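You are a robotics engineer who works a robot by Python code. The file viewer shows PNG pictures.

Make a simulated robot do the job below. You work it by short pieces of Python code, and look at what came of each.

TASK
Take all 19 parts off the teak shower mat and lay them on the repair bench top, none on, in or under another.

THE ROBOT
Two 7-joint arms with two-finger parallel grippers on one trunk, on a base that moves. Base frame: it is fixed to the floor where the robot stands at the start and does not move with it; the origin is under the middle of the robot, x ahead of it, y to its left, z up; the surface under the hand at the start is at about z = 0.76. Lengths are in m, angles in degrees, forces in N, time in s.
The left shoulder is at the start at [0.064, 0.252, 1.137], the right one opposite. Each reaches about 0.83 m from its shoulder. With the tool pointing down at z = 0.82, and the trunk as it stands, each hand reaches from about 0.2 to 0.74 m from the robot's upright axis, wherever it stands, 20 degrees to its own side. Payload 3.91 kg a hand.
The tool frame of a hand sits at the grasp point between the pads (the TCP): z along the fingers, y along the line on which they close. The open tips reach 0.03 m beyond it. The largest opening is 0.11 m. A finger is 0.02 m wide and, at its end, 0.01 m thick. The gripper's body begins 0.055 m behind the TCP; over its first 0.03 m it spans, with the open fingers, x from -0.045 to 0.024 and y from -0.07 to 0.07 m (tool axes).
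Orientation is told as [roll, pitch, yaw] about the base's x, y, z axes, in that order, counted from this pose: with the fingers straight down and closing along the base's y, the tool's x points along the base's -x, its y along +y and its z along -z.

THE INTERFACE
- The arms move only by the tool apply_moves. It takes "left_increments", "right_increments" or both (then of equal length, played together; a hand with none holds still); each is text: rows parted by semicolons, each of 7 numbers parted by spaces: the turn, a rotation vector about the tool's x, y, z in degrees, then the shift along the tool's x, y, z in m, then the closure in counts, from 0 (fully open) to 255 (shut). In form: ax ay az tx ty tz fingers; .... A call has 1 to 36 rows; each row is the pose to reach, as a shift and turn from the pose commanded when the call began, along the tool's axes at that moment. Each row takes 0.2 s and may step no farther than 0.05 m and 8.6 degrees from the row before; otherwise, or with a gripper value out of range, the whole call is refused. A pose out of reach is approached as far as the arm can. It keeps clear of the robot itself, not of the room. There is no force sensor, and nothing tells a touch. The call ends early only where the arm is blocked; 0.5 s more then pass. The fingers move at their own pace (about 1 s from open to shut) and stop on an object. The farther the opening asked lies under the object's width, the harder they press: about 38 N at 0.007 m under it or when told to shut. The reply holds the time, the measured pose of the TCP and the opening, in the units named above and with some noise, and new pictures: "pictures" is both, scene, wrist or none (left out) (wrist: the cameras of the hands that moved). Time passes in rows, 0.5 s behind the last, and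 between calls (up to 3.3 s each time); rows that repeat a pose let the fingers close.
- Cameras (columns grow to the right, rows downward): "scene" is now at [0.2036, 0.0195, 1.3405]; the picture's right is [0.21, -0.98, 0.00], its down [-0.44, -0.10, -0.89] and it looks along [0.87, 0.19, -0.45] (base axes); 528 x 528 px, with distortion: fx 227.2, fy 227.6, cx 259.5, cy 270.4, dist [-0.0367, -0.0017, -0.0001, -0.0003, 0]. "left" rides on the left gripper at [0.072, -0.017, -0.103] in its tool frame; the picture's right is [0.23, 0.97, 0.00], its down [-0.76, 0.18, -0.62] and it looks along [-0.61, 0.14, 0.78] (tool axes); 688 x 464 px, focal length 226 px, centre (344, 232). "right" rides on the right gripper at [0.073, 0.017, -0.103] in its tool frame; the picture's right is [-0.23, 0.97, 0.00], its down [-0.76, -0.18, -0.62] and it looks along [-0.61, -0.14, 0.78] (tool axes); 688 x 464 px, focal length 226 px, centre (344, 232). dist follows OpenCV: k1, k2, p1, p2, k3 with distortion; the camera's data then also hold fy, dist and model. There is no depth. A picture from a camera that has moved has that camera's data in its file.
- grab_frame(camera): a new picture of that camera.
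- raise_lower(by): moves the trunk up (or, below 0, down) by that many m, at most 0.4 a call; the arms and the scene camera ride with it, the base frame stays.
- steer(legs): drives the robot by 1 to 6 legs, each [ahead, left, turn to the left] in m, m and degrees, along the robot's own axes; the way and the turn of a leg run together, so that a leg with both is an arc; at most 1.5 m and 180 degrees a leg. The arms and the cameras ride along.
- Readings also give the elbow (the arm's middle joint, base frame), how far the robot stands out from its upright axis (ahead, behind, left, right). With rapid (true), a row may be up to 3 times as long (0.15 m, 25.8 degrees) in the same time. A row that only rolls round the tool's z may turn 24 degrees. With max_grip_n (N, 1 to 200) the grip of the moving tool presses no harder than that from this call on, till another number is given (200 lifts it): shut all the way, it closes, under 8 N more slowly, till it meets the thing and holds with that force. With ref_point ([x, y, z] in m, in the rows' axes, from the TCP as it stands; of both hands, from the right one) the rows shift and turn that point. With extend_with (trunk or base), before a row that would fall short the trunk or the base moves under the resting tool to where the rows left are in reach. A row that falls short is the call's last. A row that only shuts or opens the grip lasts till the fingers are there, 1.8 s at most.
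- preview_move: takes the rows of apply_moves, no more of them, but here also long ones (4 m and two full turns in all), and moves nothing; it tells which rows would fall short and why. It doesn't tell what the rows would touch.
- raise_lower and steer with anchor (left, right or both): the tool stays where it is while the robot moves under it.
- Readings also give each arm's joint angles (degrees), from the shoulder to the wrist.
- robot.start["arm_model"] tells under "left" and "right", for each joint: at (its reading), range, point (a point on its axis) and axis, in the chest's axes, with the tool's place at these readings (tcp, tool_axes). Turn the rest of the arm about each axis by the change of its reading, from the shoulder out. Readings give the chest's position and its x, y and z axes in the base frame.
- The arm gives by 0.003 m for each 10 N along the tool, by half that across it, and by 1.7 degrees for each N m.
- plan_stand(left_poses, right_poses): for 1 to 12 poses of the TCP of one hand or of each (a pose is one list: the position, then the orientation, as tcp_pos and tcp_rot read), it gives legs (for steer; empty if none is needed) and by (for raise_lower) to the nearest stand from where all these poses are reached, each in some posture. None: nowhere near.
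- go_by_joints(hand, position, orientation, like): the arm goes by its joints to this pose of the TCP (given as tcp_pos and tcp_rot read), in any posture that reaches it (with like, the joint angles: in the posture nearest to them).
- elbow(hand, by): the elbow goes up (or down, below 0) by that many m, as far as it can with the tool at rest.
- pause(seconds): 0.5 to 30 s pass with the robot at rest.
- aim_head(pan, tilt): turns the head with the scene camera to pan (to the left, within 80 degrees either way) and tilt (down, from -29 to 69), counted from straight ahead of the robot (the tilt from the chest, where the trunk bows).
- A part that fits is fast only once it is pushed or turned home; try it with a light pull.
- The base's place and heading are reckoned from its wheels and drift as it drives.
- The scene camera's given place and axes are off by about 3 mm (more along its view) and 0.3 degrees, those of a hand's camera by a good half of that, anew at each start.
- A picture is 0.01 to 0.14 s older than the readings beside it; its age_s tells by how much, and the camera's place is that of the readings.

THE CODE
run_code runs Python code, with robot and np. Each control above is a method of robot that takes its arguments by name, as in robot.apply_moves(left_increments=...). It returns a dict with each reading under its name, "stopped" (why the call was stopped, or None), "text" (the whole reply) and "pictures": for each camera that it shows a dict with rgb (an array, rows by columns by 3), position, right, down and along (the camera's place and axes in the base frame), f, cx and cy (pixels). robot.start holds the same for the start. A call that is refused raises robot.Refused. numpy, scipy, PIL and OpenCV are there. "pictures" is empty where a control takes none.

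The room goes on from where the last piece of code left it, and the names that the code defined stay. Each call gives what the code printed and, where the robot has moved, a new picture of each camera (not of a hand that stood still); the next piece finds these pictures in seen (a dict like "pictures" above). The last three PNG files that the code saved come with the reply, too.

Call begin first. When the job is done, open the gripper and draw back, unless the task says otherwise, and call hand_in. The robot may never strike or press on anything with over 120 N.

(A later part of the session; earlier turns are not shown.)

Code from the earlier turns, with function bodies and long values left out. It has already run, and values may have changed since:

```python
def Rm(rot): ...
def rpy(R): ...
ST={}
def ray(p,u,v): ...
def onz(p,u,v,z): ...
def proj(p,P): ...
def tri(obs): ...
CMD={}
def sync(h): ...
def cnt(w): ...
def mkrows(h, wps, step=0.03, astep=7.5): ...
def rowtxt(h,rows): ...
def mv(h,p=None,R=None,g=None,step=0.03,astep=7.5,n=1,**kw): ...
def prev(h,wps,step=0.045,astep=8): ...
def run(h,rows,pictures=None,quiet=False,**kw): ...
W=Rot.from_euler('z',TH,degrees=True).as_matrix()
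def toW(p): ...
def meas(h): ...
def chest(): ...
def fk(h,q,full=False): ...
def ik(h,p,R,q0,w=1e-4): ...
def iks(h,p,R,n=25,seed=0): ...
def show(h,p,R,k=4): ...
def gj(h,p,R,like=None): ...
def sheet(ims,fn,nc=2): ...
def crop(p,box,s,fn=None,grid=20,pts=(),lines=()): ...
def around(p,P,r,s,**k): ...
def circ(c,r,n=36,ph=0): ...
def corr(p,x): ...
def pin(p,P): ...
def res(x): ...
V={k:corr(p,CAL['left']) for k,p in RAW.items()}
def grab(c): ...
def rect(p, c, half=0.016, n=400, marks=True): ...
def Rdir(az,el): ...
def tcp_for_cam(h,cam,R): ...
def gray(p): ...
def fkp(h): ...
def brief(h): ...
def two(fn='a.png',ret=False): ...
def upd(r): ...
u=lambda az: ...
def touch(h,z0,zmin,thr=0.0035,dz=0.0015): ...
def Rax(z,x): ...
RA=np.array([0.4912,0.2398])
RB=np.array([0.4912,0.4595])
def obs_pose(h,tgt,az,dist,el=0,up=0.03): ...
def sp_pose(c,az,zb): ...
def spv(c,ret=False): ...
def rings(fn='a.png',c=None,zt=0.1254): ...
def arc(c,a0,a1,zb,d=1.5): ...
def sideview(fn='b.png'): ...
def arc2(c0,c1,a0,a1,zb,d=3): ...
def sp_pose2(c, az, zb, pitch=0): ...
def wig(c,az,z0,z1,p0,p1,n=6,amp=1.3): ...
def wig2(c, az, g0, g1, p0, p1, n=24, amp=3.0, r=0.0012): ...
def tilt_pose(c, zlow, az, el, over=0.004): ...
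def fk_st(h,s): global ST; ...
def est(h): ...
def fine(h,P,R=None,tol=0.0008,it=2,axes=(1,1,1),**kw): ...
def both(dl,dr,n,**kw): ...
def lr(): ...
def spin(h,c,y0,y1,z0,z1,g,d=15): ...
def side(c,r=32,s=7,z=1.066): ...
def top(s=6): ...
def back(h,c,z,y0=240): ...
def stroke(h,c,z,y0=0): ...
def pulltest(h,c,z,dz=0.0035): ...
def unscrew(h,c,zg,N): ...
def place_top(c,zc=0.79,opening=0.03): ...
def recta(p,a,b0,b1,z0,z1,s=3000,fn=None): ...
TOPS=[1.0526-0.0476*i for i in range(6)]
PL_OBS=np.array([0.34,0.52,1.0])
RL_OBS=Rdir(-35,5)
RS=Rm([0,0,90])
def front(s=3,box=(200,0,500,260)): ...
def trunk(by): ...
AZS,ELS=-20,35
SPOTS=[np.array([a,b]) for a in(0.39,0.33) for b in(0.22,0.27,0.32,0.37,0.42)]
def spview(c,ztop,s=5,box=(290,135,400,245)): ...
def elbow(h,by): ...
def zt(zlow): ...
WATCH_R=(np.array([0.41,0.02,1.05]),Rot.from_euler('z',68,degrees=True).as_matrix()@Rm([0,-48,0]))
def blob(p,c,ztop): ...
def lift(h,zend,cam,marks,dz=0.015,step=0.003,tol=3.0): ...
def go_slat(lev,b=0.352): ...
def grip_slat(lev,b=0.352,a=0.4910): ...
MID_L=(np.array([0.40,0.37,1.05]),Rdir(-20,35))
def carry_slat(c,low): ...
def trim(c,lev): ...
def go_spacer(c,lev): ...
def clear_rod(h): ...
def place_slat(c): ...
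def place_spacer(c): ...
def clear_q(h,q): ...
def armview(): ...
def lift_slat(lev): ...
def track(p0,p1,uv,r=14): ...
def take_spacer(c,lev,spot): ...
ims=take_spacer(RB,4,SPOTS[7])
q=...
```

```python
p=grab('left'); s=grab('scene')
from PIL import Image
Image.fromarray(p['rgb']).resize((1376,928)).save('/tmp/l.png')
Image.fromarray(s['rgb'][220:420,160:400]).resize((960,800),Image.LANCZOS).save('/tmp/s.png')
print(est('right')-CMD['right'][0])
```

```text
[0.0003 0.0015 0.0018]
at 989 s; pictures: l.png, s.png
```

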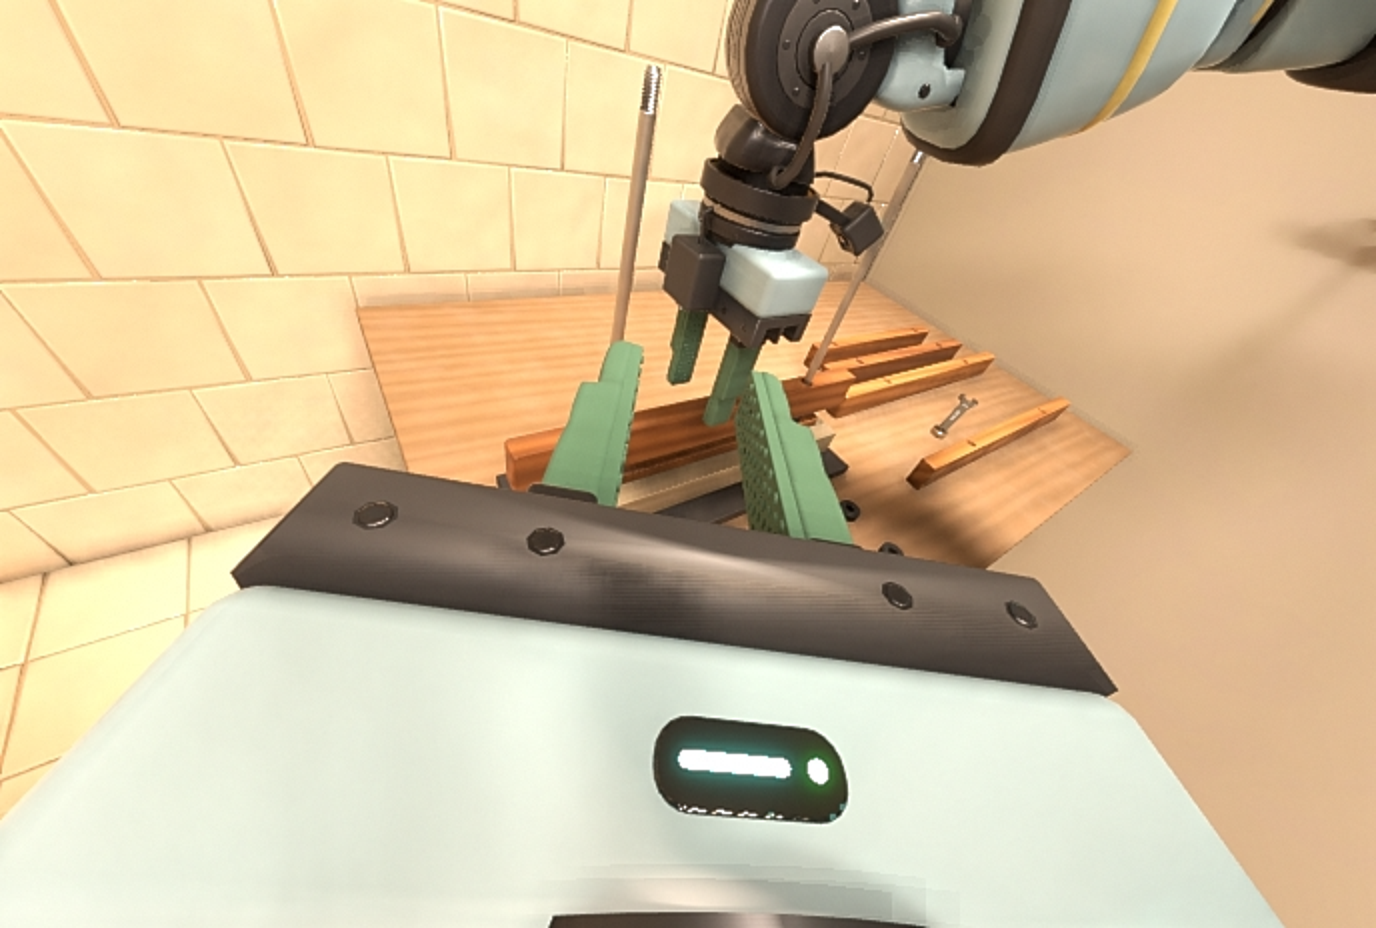

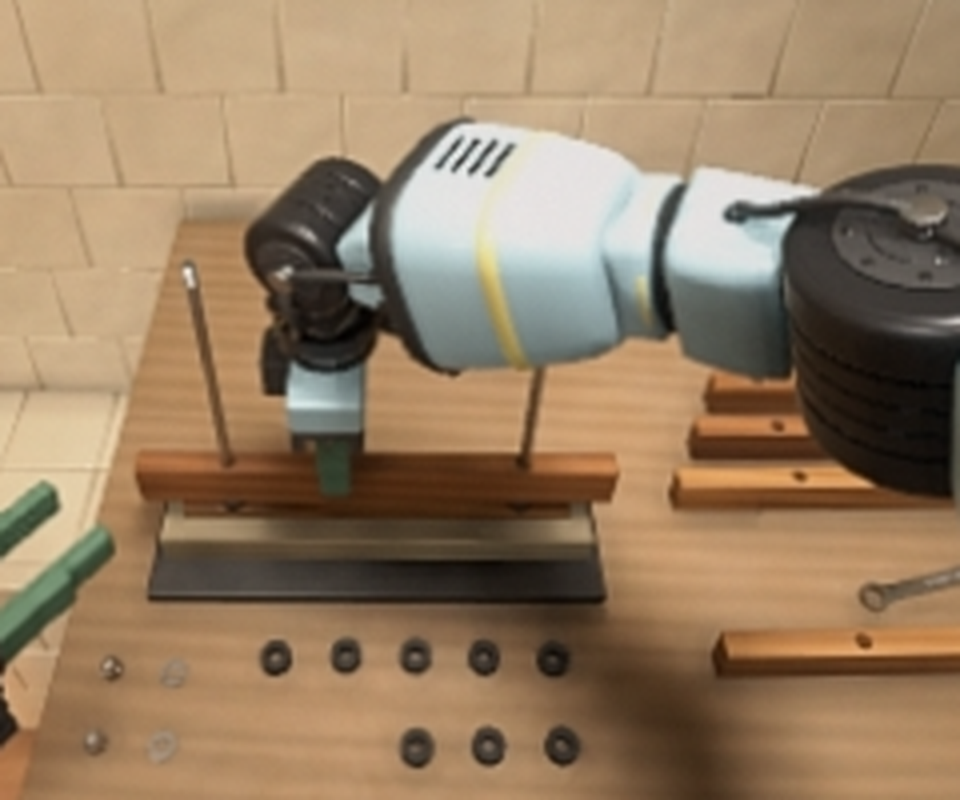

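```python
mv('right',[0.4912,0.375,0.875],step=0.008); clear_rod('right')
mv('right',[0.4910,0.375,TOPS[4]-0.002],step=0.006); clear_rod('right')
p=grab('left')
Image.fromarray(p['rgb'][0:260,220:560]).resize((1360,1040),Image.LANCZOS).save('/tmp/l.png')
```

```text
right t=990.4 pos=[0.4898 0.3754 0.8775] open=0.0445 err=[-1.4  0.4  2.5] fkerr=[ 0.1 -0.8  3.1] deg=[-0.  -0.  -0.1] q=[90.6, -4.1, -109.3, 55.7, -88.3, 68.9, 151.4]
forearm axis to rod [0.087 0.102]
forearm axis to rod [0.085 0.   ]
right t=991.3 pos=[0.4896 0.3757 0.8635] open=0.0445 err=[-1.4  0.7  3.3] fkerr=[-0.7 -0.5  2.8] deg=[-0.  -0.  -0.1] q=[88.9, -4.9, -109.8, 53.6, -88.7, 67.9, 150.4]
forearm axis to rod [0.084 0.106]
forearm axis to rod [0.085 0.   ]
at 991 s; pictures: scene, right, l.png
```

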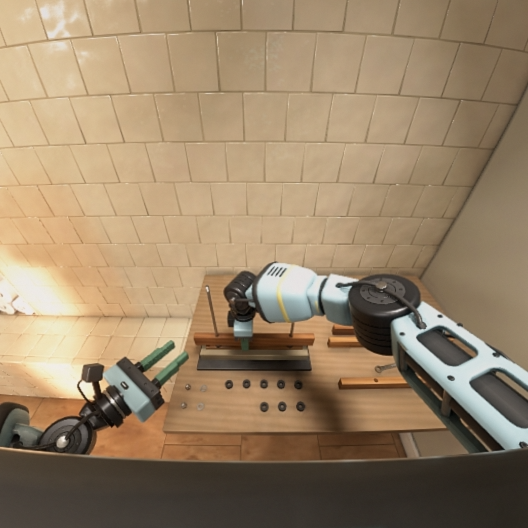

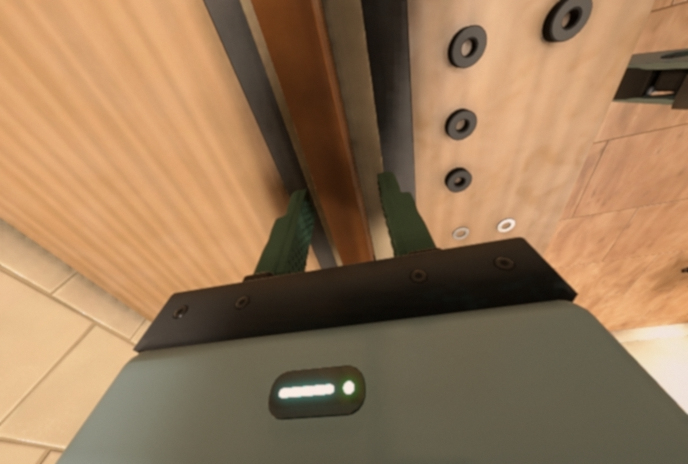

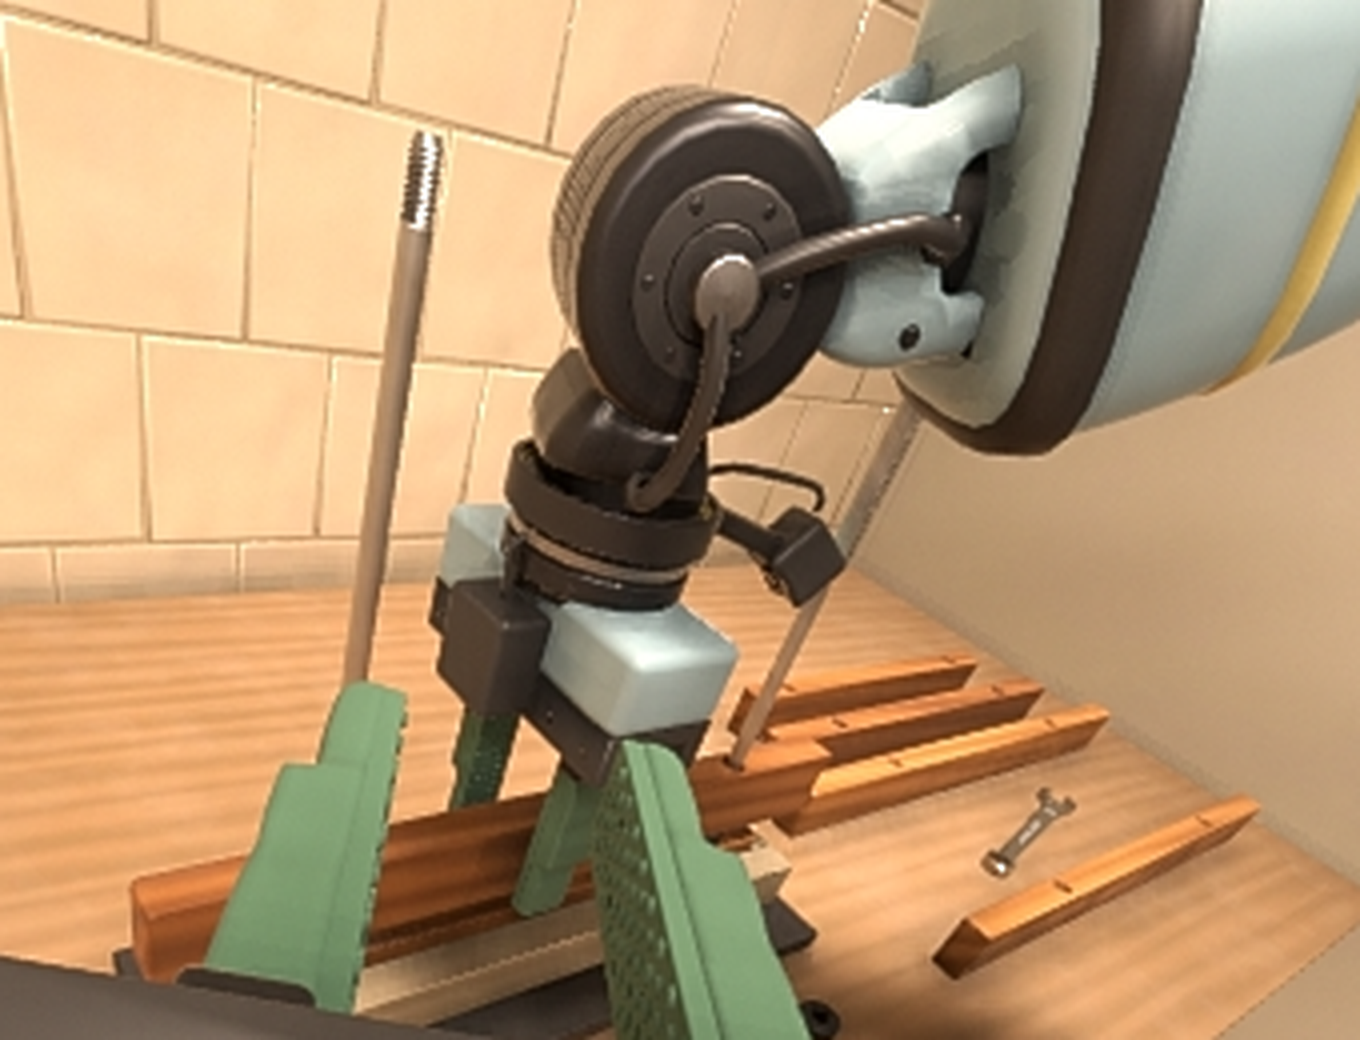

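```python
P=CMD['right'][0].copy(); e=est('right')-P; print(e)
CMD['right']=(P+np.array([e[0],0,e[2]]),CMD['right'][1])
mv('right',[0.4910,0.375,0.863],n=2)
mv('right',g=cnt(0.026)); mv('right',g=255,max_grip_n=200)
print(ST['right_opening'])
assert 0.0185<ST['right_opening']<0.0215
ok=lift('right',0.93,'left',[[0.4912,0.4595,1.061]],dz=0.011,step=0.003,tol=3)
print(est('right')-CMD['right'][0])
```

```text
[-0.001   0.0001  0.0031]
right t=992.1 pos=[0.4913 0.3742 0.862 ] open=0.0445 err=[ 0.3 -0.8 -1. ] fkerr=[ 1.1 -0.5 -0.4] deg=[-0.  -0.  -0.1] q=[88.8, -5.1, -109.8, 53.0, -88.7, 67.8, 150.0]
right t=992.7 pos=[0.4913 0.3743 0.862 ] open=0.0258 err=[ 0.3 -0.7 -1. ] fkerr=[ 0.4 -0.5 -1.3] deg=[-0.  -0.  -0.1] q=[88.7, -5.1, -109.8, 53.0, -88.7, 67.8, 150.0]
right t=993.3 pos=[0.491  0.3744 0.862 ] open=0.0197 err=[-0.  -0.6 -1. ] fkerr=[ 0.2 -0.7 -1.2] deg=[-0.  -0.  -0.1] q=[88.7, -5.1, -109.8, 53.0, -88.7, 67.9, 150.1]
0.0197
STOP z 0.907 err [-0.6 -0.3 -2.5] open 0.0197 marks [0. 4.]
[-0.0006 -0.0003 -0.0025]
at 998 s; pictures: scene, right
```

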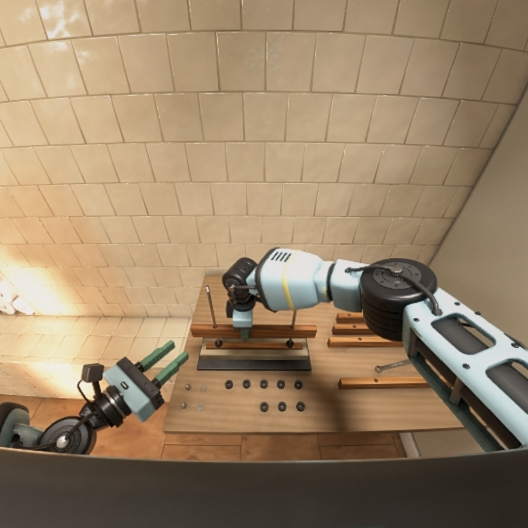

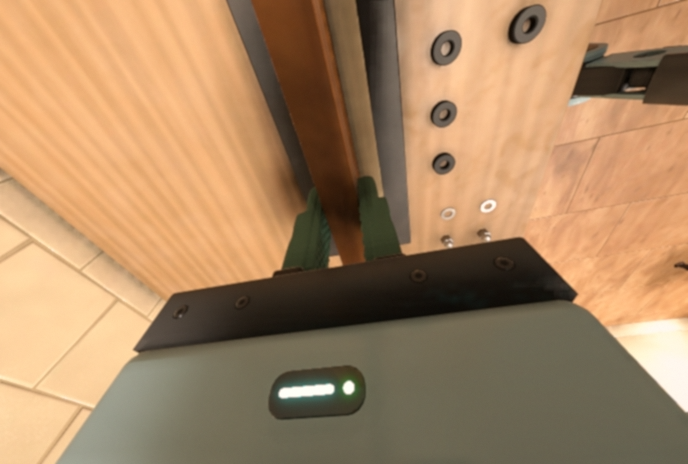

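```python
a=V['m0']['rgb'][10:110,280:380]; b=V['m1']['rgb'][10:110,280:380]
Image.fromarray(np.hstack([a,b])).resize((1600,800),Image.LANCZOS).save('/tmp/l.png')
s=grab('scene')
Image.fromarray(s['rgb'][270:400,170:340]).resize((1360,1040),Image.LANCZOS).save('/tmp/s.png')
print(proj(V['m0'],np.array([0.4912,0.4595,1.061])))
```

```text
[[326.1866  40.8139]]
at 998 s; pictures: l.png, s.png
```

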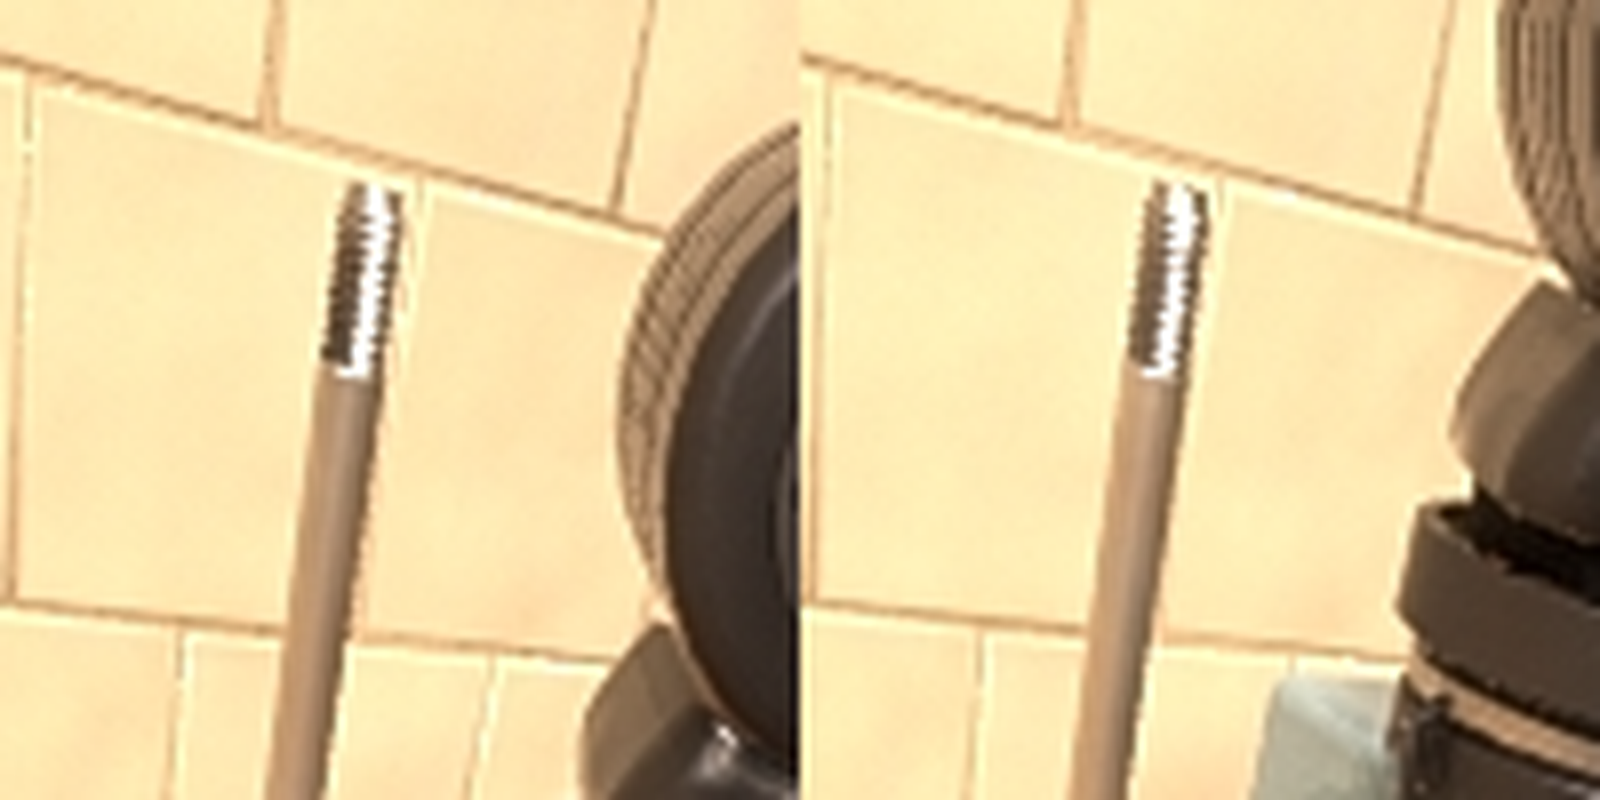

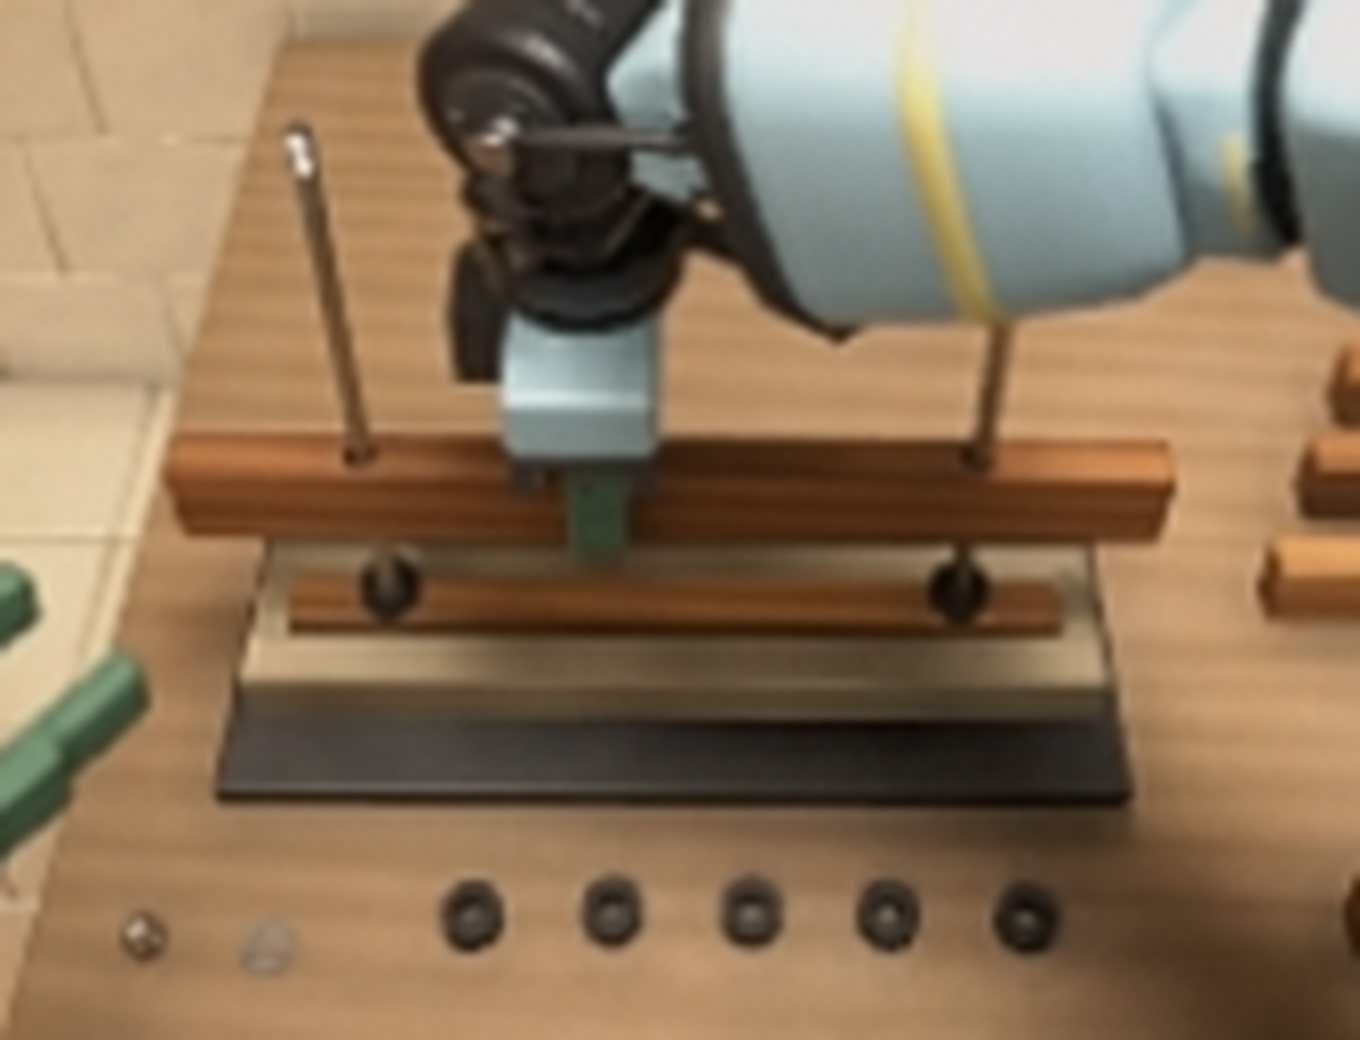

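```python
ok=lift('right',1.125,'scene',[[0.4912,0.4595,TOPS[5]+0.004],[0.4912,0.2398,TOPS[5]+0.004]],dz=0.012,step=0.003,tol=2.5)
print(ok, est('right')-CMD['right'][0], CMD['right'][0])
s=grab('scene')
Image.fromarray(s['rgb'][220:400,150:360]).resize((1260,1080),Image.LANCZOS).save('/tmp/s.png')
```

```text
lifted; max mark shift 0.0 px, min zerr -2.8 mm, open 0.0197
True [-0.0001 -0.0006  0.0002] [0.491 0.375 1.125]
at 1019 s; pictures: scene, right, s.png
```

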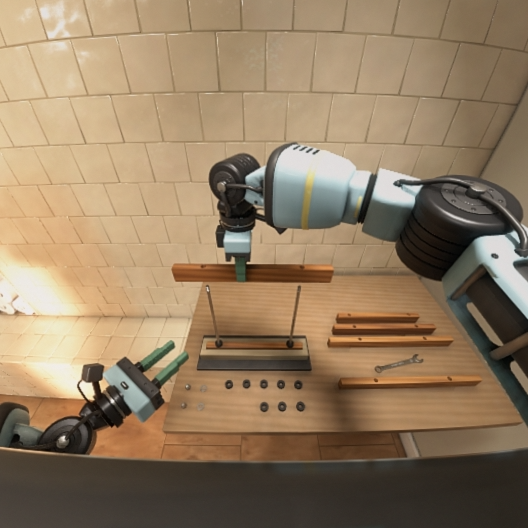

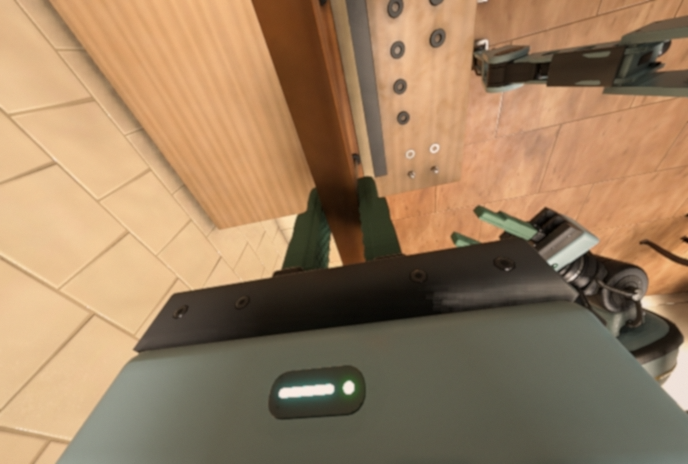

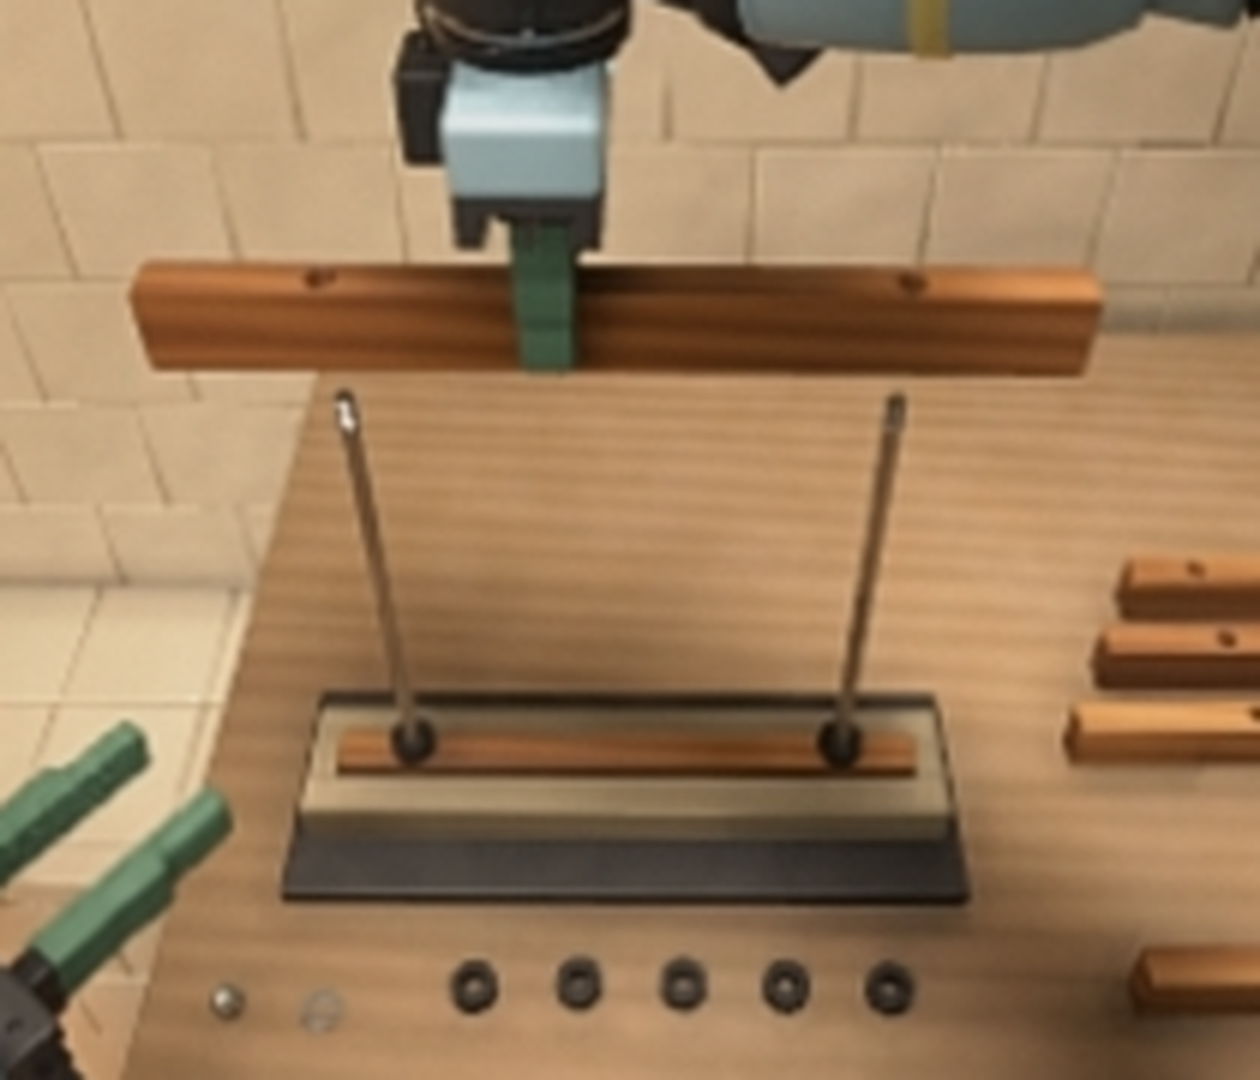

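```python
c=np.array([0.335,-0.085])
mv('right',[0.49,c[1]+0.02,1.125],step=0.025)
mv('right',[0.47,c[1],1.03],step=0.025,quiet=True)
mv('left',*MID_L)
mv('right',np.r_[c,0.95],step=0.02)
mv('right',np.r_[c,0.87],step=0.02)
```

```text
right t=1023.3 pos=[ 0.4899 -0.0654  1.1225] open=0.0197 err=[-0.1 -0.4 -2.5] fkerr=[ 0.7 -0.5 -2.1] deg=[ 0.1  0.1 -0.1] q=[116.4, 57.1, -101.7, 84.6, -81.6, 92.2, 116.9]
left t=1026.1 pos=[0.4019 0.3699 1.0487] open=0.0339 err=[ 1.9 -0.1 -1.3] fkerr=[ 1.6  0.1 -2.4] deg=[ 0.1 -0.   0.1] q=[81.1, 30.0, -89.7, 132.3, 16.5, -85.5, -98.6]
right t=1028.1 pos=[ 0.3372 -0.0854  0.9462] open=0.0197 err=[ 2.2 -0.4 -3.8] fkerr=[ 2.7 -0.8 -4. ] deg=[ 0.1 -0.  -0.1] q=[100.5, 80.3, -109.7, 115.8, -99.1, 71.9, 127.0]
right t=1029.3 pos=[ 0.3353 -0.0861  0.8668] open=0.0197 err=[ 0.3 -1.1 -3.2] fkerr=[ 1.1  0.1 -3.2] deg=[ 0.1  0.1 -0.1] q=[93.6, 74.6, -116.3, 109.4, -104.3, 59.5, 129.1]
at 1029 s; pictures: scene, right, left
```

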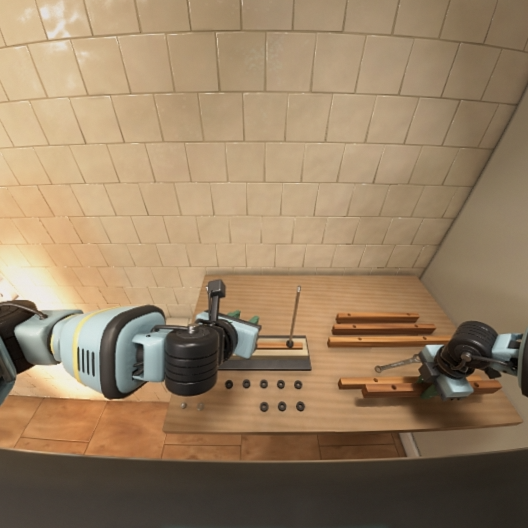

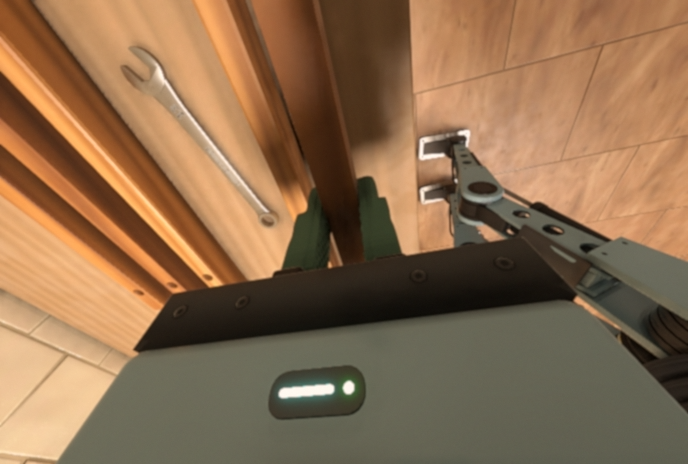

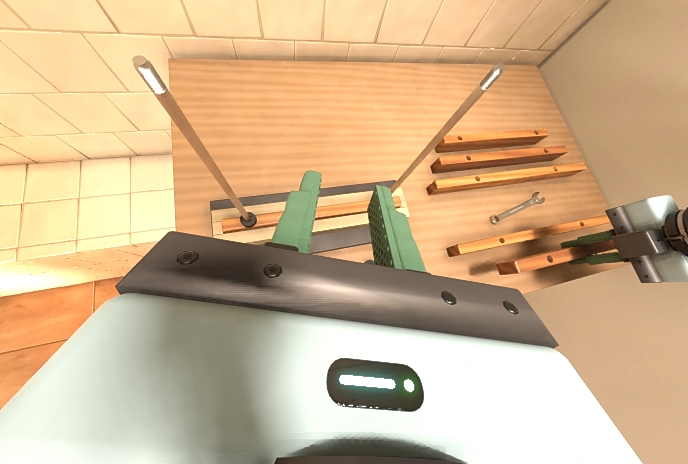

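```python
im=place_slat(c)
s=grab('scene')
Image.fromarray(s['rgb'][290:440,300:528]).resize((1368,900),Image.LANCZOS).save('/tmp/s.png')
```

```text
right t=1031.1 pos=[ 0.3343 -0.0863  0.8107] open=0.0197 err=[-0.7 -1.3 -1.3] fkerr=[-0.3 -0.1 -2.5] deg=[ 0.1  0.1 -0.1] q=[86.1, 69.5, -117.3, 102.6, -106.9, 51.6, 130.4]
[[0.8005 0.799  0.7975 0.796  0.7945]
 [0.8003 0.7985 0.7983 0.7983 0.7983]
 [0.8004 0.7983 0.799  0.7994 0.7997]]
right t=1034.9 pos=[ 0.3361 -0.0855  0.7961] open=0.0317 err=[ 1.1 -0.5  0.6] fkerr=[-0.4 -0.4  1.1] deg=[ 0.   0.1 -0.1] q=[85.8, 67.7, -119.4, 100.4, -107.0, 49.1, 130.8]
right t=1036.8 pos=[ 0.3341 -0.0854  0.8689] open=0.0317 err=[-0.9 -0.4 -1.1] fkerr=[-1.3  1.5  0.7] deg=[ 0.   0.1 -0.1] q=[92.7, 75.1, -114.8, 110.0, -104.6, 60.3, 129.3]
at 1037 s; pictures: scene, right, s.png
```

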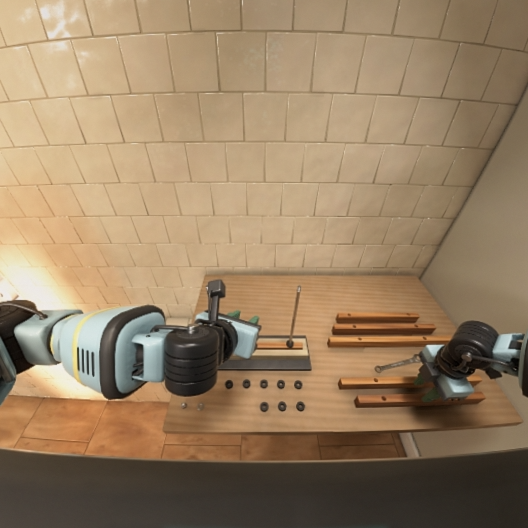

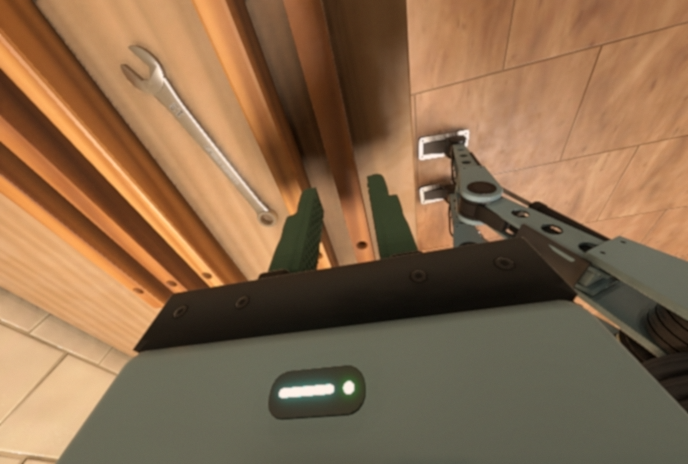

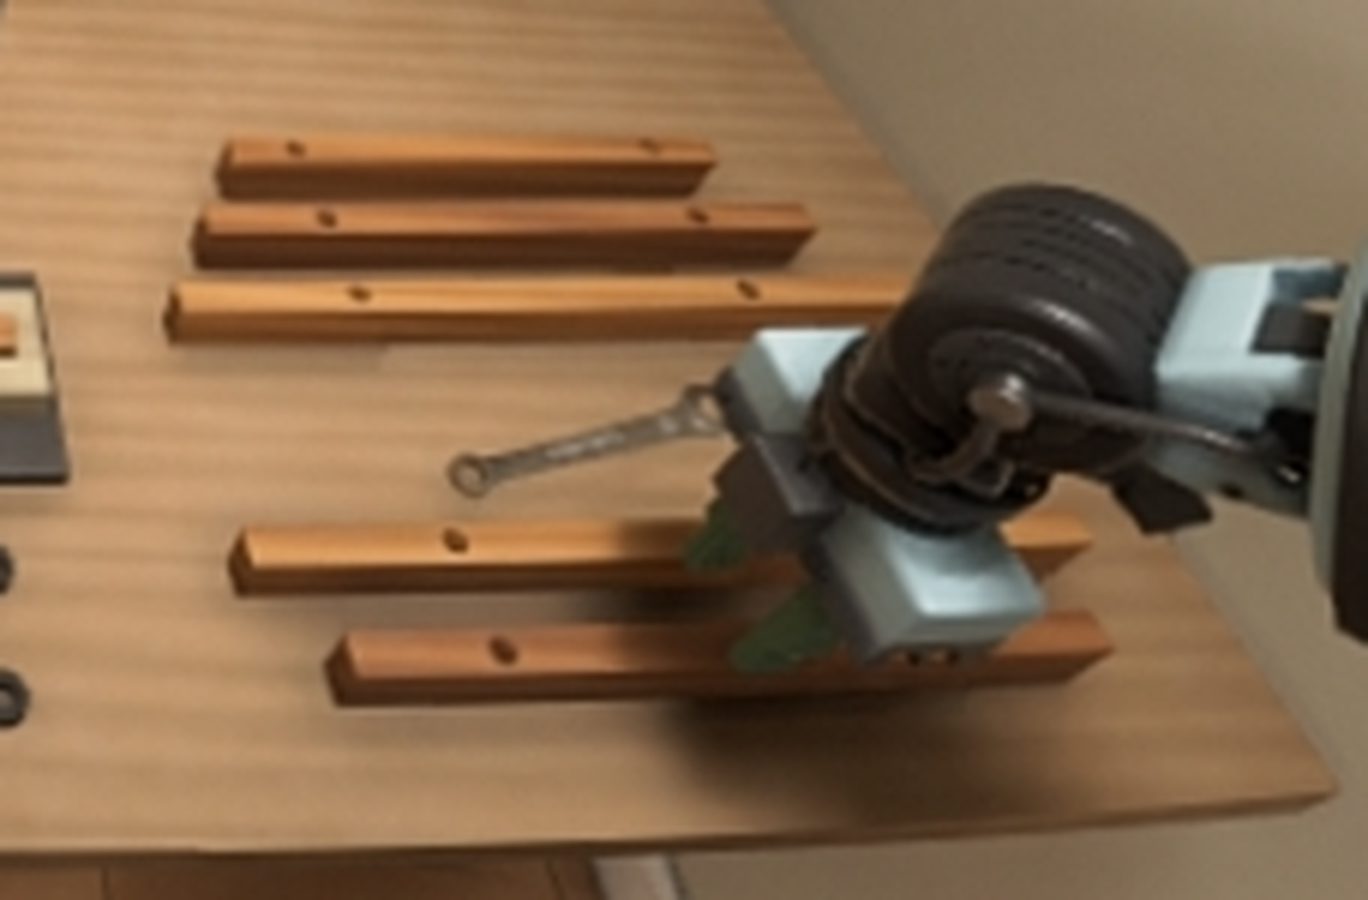

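```python
mv('right',[0.47,-0.06,0.98],quiet=True)
mv('right',*WATCH_R,cnt(0.06))
try:
    im=go_spacer(RA,5)
except AssertionError as ex:
    print('assert',ex); im=spview(RA,TOPS[5],4)
print(type(im))
sheet([im])
```

```text
right t=1040.3 pos=[0.4092 0.0182 1.0489] open=0.0595 err=[-0.8 -1.8 -1.1] fkerr=[-1.2 -0.5  0.4] deg=[ 0.1 -0.1 -0.1] q=[96.3, 81.5, -97.2, 111.5, -55.5, 45.1, 122.6]
left t=1044.7 pos=[0.4781 0.2441 0.8396] open=0.0398 err=[ 1.8 -1.1 -1.6] fkerr=[ 0.7 -1.4 -1.6] deg=[ 0.1  0.1 -0. ] q=[66.1, 4.1, -100.0, 79.8, -2.0, -59.3, -91.0]
trim blob [343.5 224.   32.  571. ] e [ 1.3 -1.3 -1.6] dy 0.4
trim blob [343.5 226.   32.  578. ] e [ 2.5 -0.9  0. ] dy 0.4
trim blob [342.5 223.   32.  564. ] e [-0.  -1.   0.6] dy -0.3
<class 'PIL.Image.Image'>
Traceback (most recent call last):
  File "code116", line 8, in <module>
    sheet([im])
    ~~~~~^^^^^^
TypeError: sheet() missing 1 required positional argument: 'fn'
at 1046 s; pictures: scene, right, left
```

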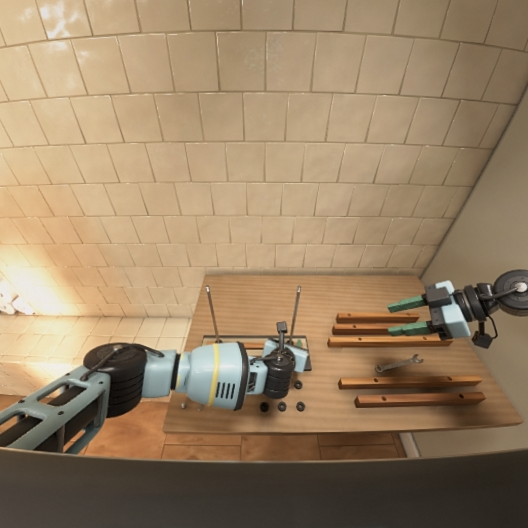

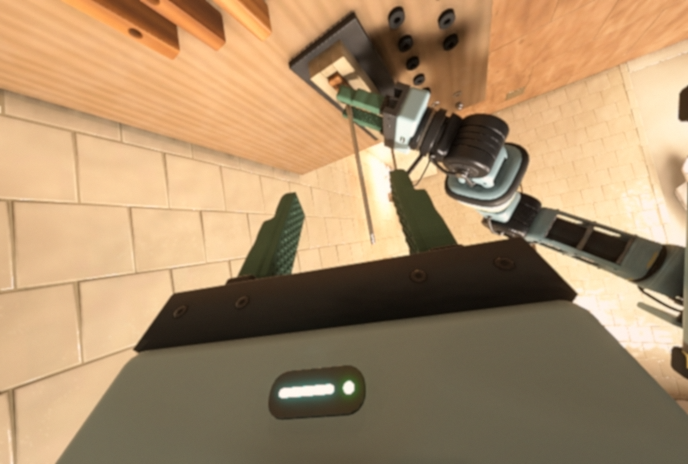

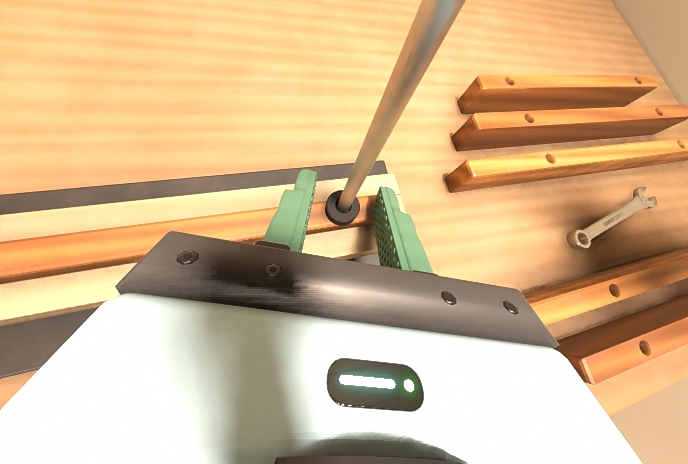

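```python
ims=take_spacer(RA,5,SPOTS[8])
sheet(ims,'/tmp/sp.png')
```

```text
left t=1048.0 pos=[0.476  0.2454 0.8401] open=0.022 err=[-0.3  0.2 -1.1] fkerr=[-0.4 -1.3  0.2] deg=[-0.  -0.1 -0.3] q=[66.2, 4.3, -100.0, 80.4, -2.0, -59.6, -91.0]
lifted; max mark shift 0.0 px, min zerr -0.7 mm, open 0.022
left t=1075.1 pos=[0.3161 0.3757 0.7945] open=0.022 err=[ 1.   0.3 -0.1] fkerr=[ 0.2 -0.9 -0.8] deg=[-0.  -0.1 -0.1] q=[58.7, 25.1, -115.7, 110.8, -22.5, -75.2, -77.0]
[[0.7886 0.7871 0.7856 0.7841]
 [0.7898 0.7883 0.7882 0.7881]
 [0.79   0.7877 0.7877 0.7882]]
left t=1080.8 pos=[0.3165 0.373  0.8799] open=0.034 err=[ 1.4 -2.4  3.3] fkerr=[ 2.5 -0.5  3. ] deg=[-0.2  0.2 -0.3] q=[65.2, 27.7, -111.6, 125.7, -14.1, -83.6, -84.1]
at 1081 s; pictures: scene, left, sp.png
```

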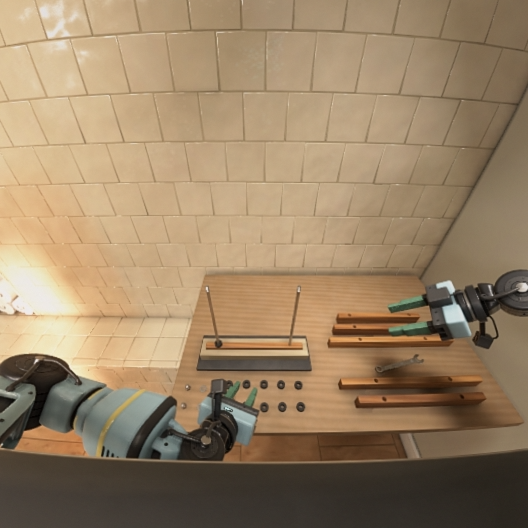

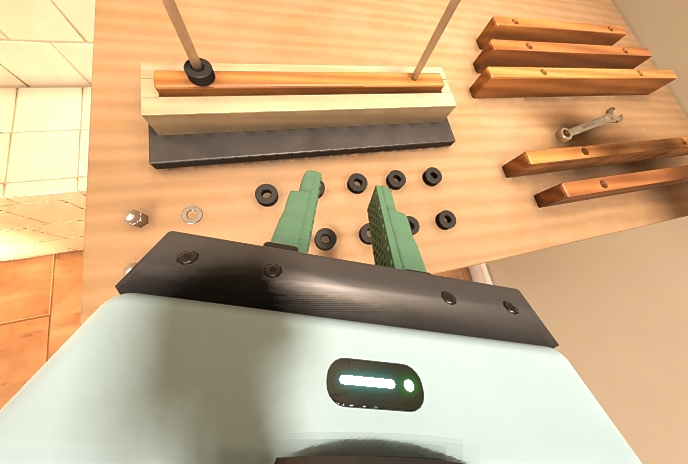

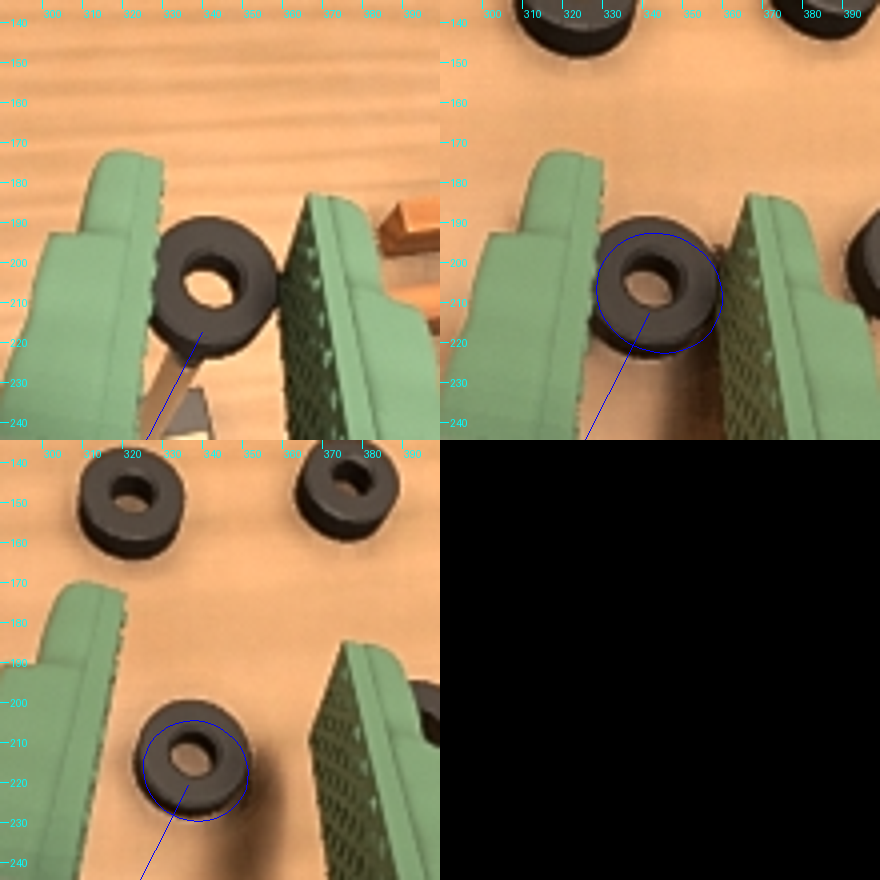

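```python
try:
    im=go_spacer(RB,5)
except AssertionError as ex:
    print('assert',ex); im=spview(RB,TOPS[5],4)
im.save('/tmp/sp.png')
```

```text
left t=1085.1 pos=[0.4774 0.466  0.8426] open=0.04 err=[1.1 1.  1.4] fkerr=[ 0.6  1.1 -0.2] deg=[-0.3  0.1 -0.3] q=[74.5, 37.5, -110.5, 102.8, -9.0, -48.5, -80.9]
trim blob [342. 225.  33. 553.] e [0.9 1.1 0.6] dy -0.6
at 1085 s; pictures: scene, left, sp.png
```

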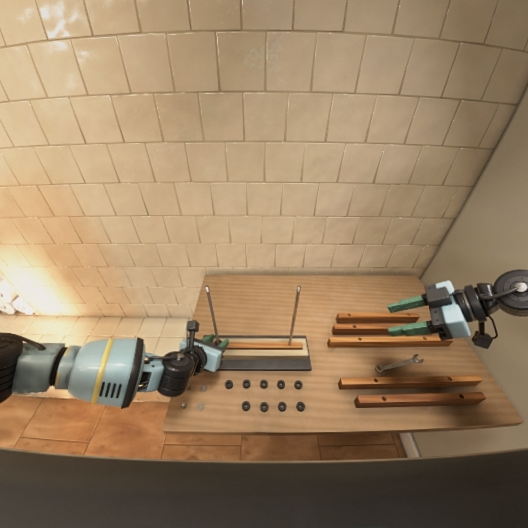

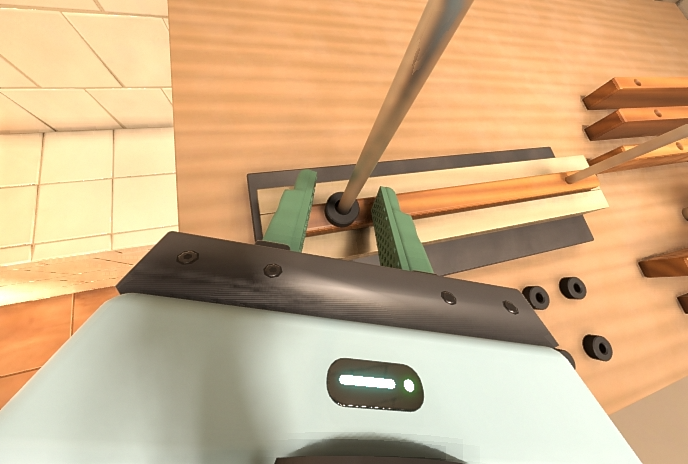

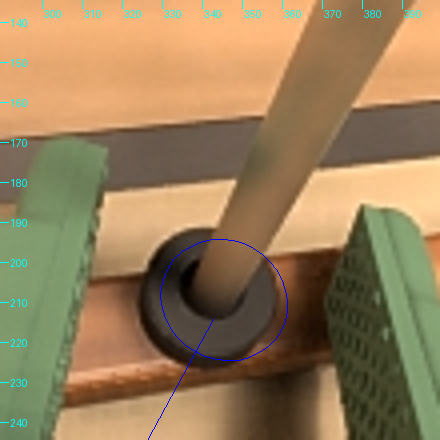

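```python
ims=take_spacer(RB,5,SPOTS[9])
sheet(ims,'/tmp/sp.png')
```

```text
left t=1087.2 pos=[0.4774 0.4661 0.8426] open=0.0217 err=[1.1 1.2 1.4] fkerr=[ 0.8  2.1 -0.3] deg=[-0.3  0.1 -0.2] q=[74.5, 37.6, -110.5, 102.8, -9.0, -48.5, -80.9]
lifted; max mark shift 1.0 px, min zerr -0.8 mm, open 0.0217
left t=1113.6 pos=[0.3169 0.426  0.797 ] open=0.0217 err=[1.8 0.6 2.4] fkerr=[ 1.4 -0.5  1.7] deg=[-0.2  0.2 -0.2] q=[65.7, 30.8, -124.2, 115.2, -24.2, -74.1, -69.9]
[[0.7886 0.7871 0.7856]
 [0.7886 0.7885 0.7885]
 [0.7884 0.7883 0.7888]]
left t=1119.3 pos=[0.3163 0.4231 0.8746] open=0.0342 err=[ 1.2 -2.3 -2. ] fkerr=[ 1.6 -2.  -1.9] deg=[ 0.2 -0.1 -0.3] q=[72.1, 34.0, -121.3, 128.9, -16.8, -80.5, -76.9]
at 1119 s; pictures: scene, left, sp.png
```

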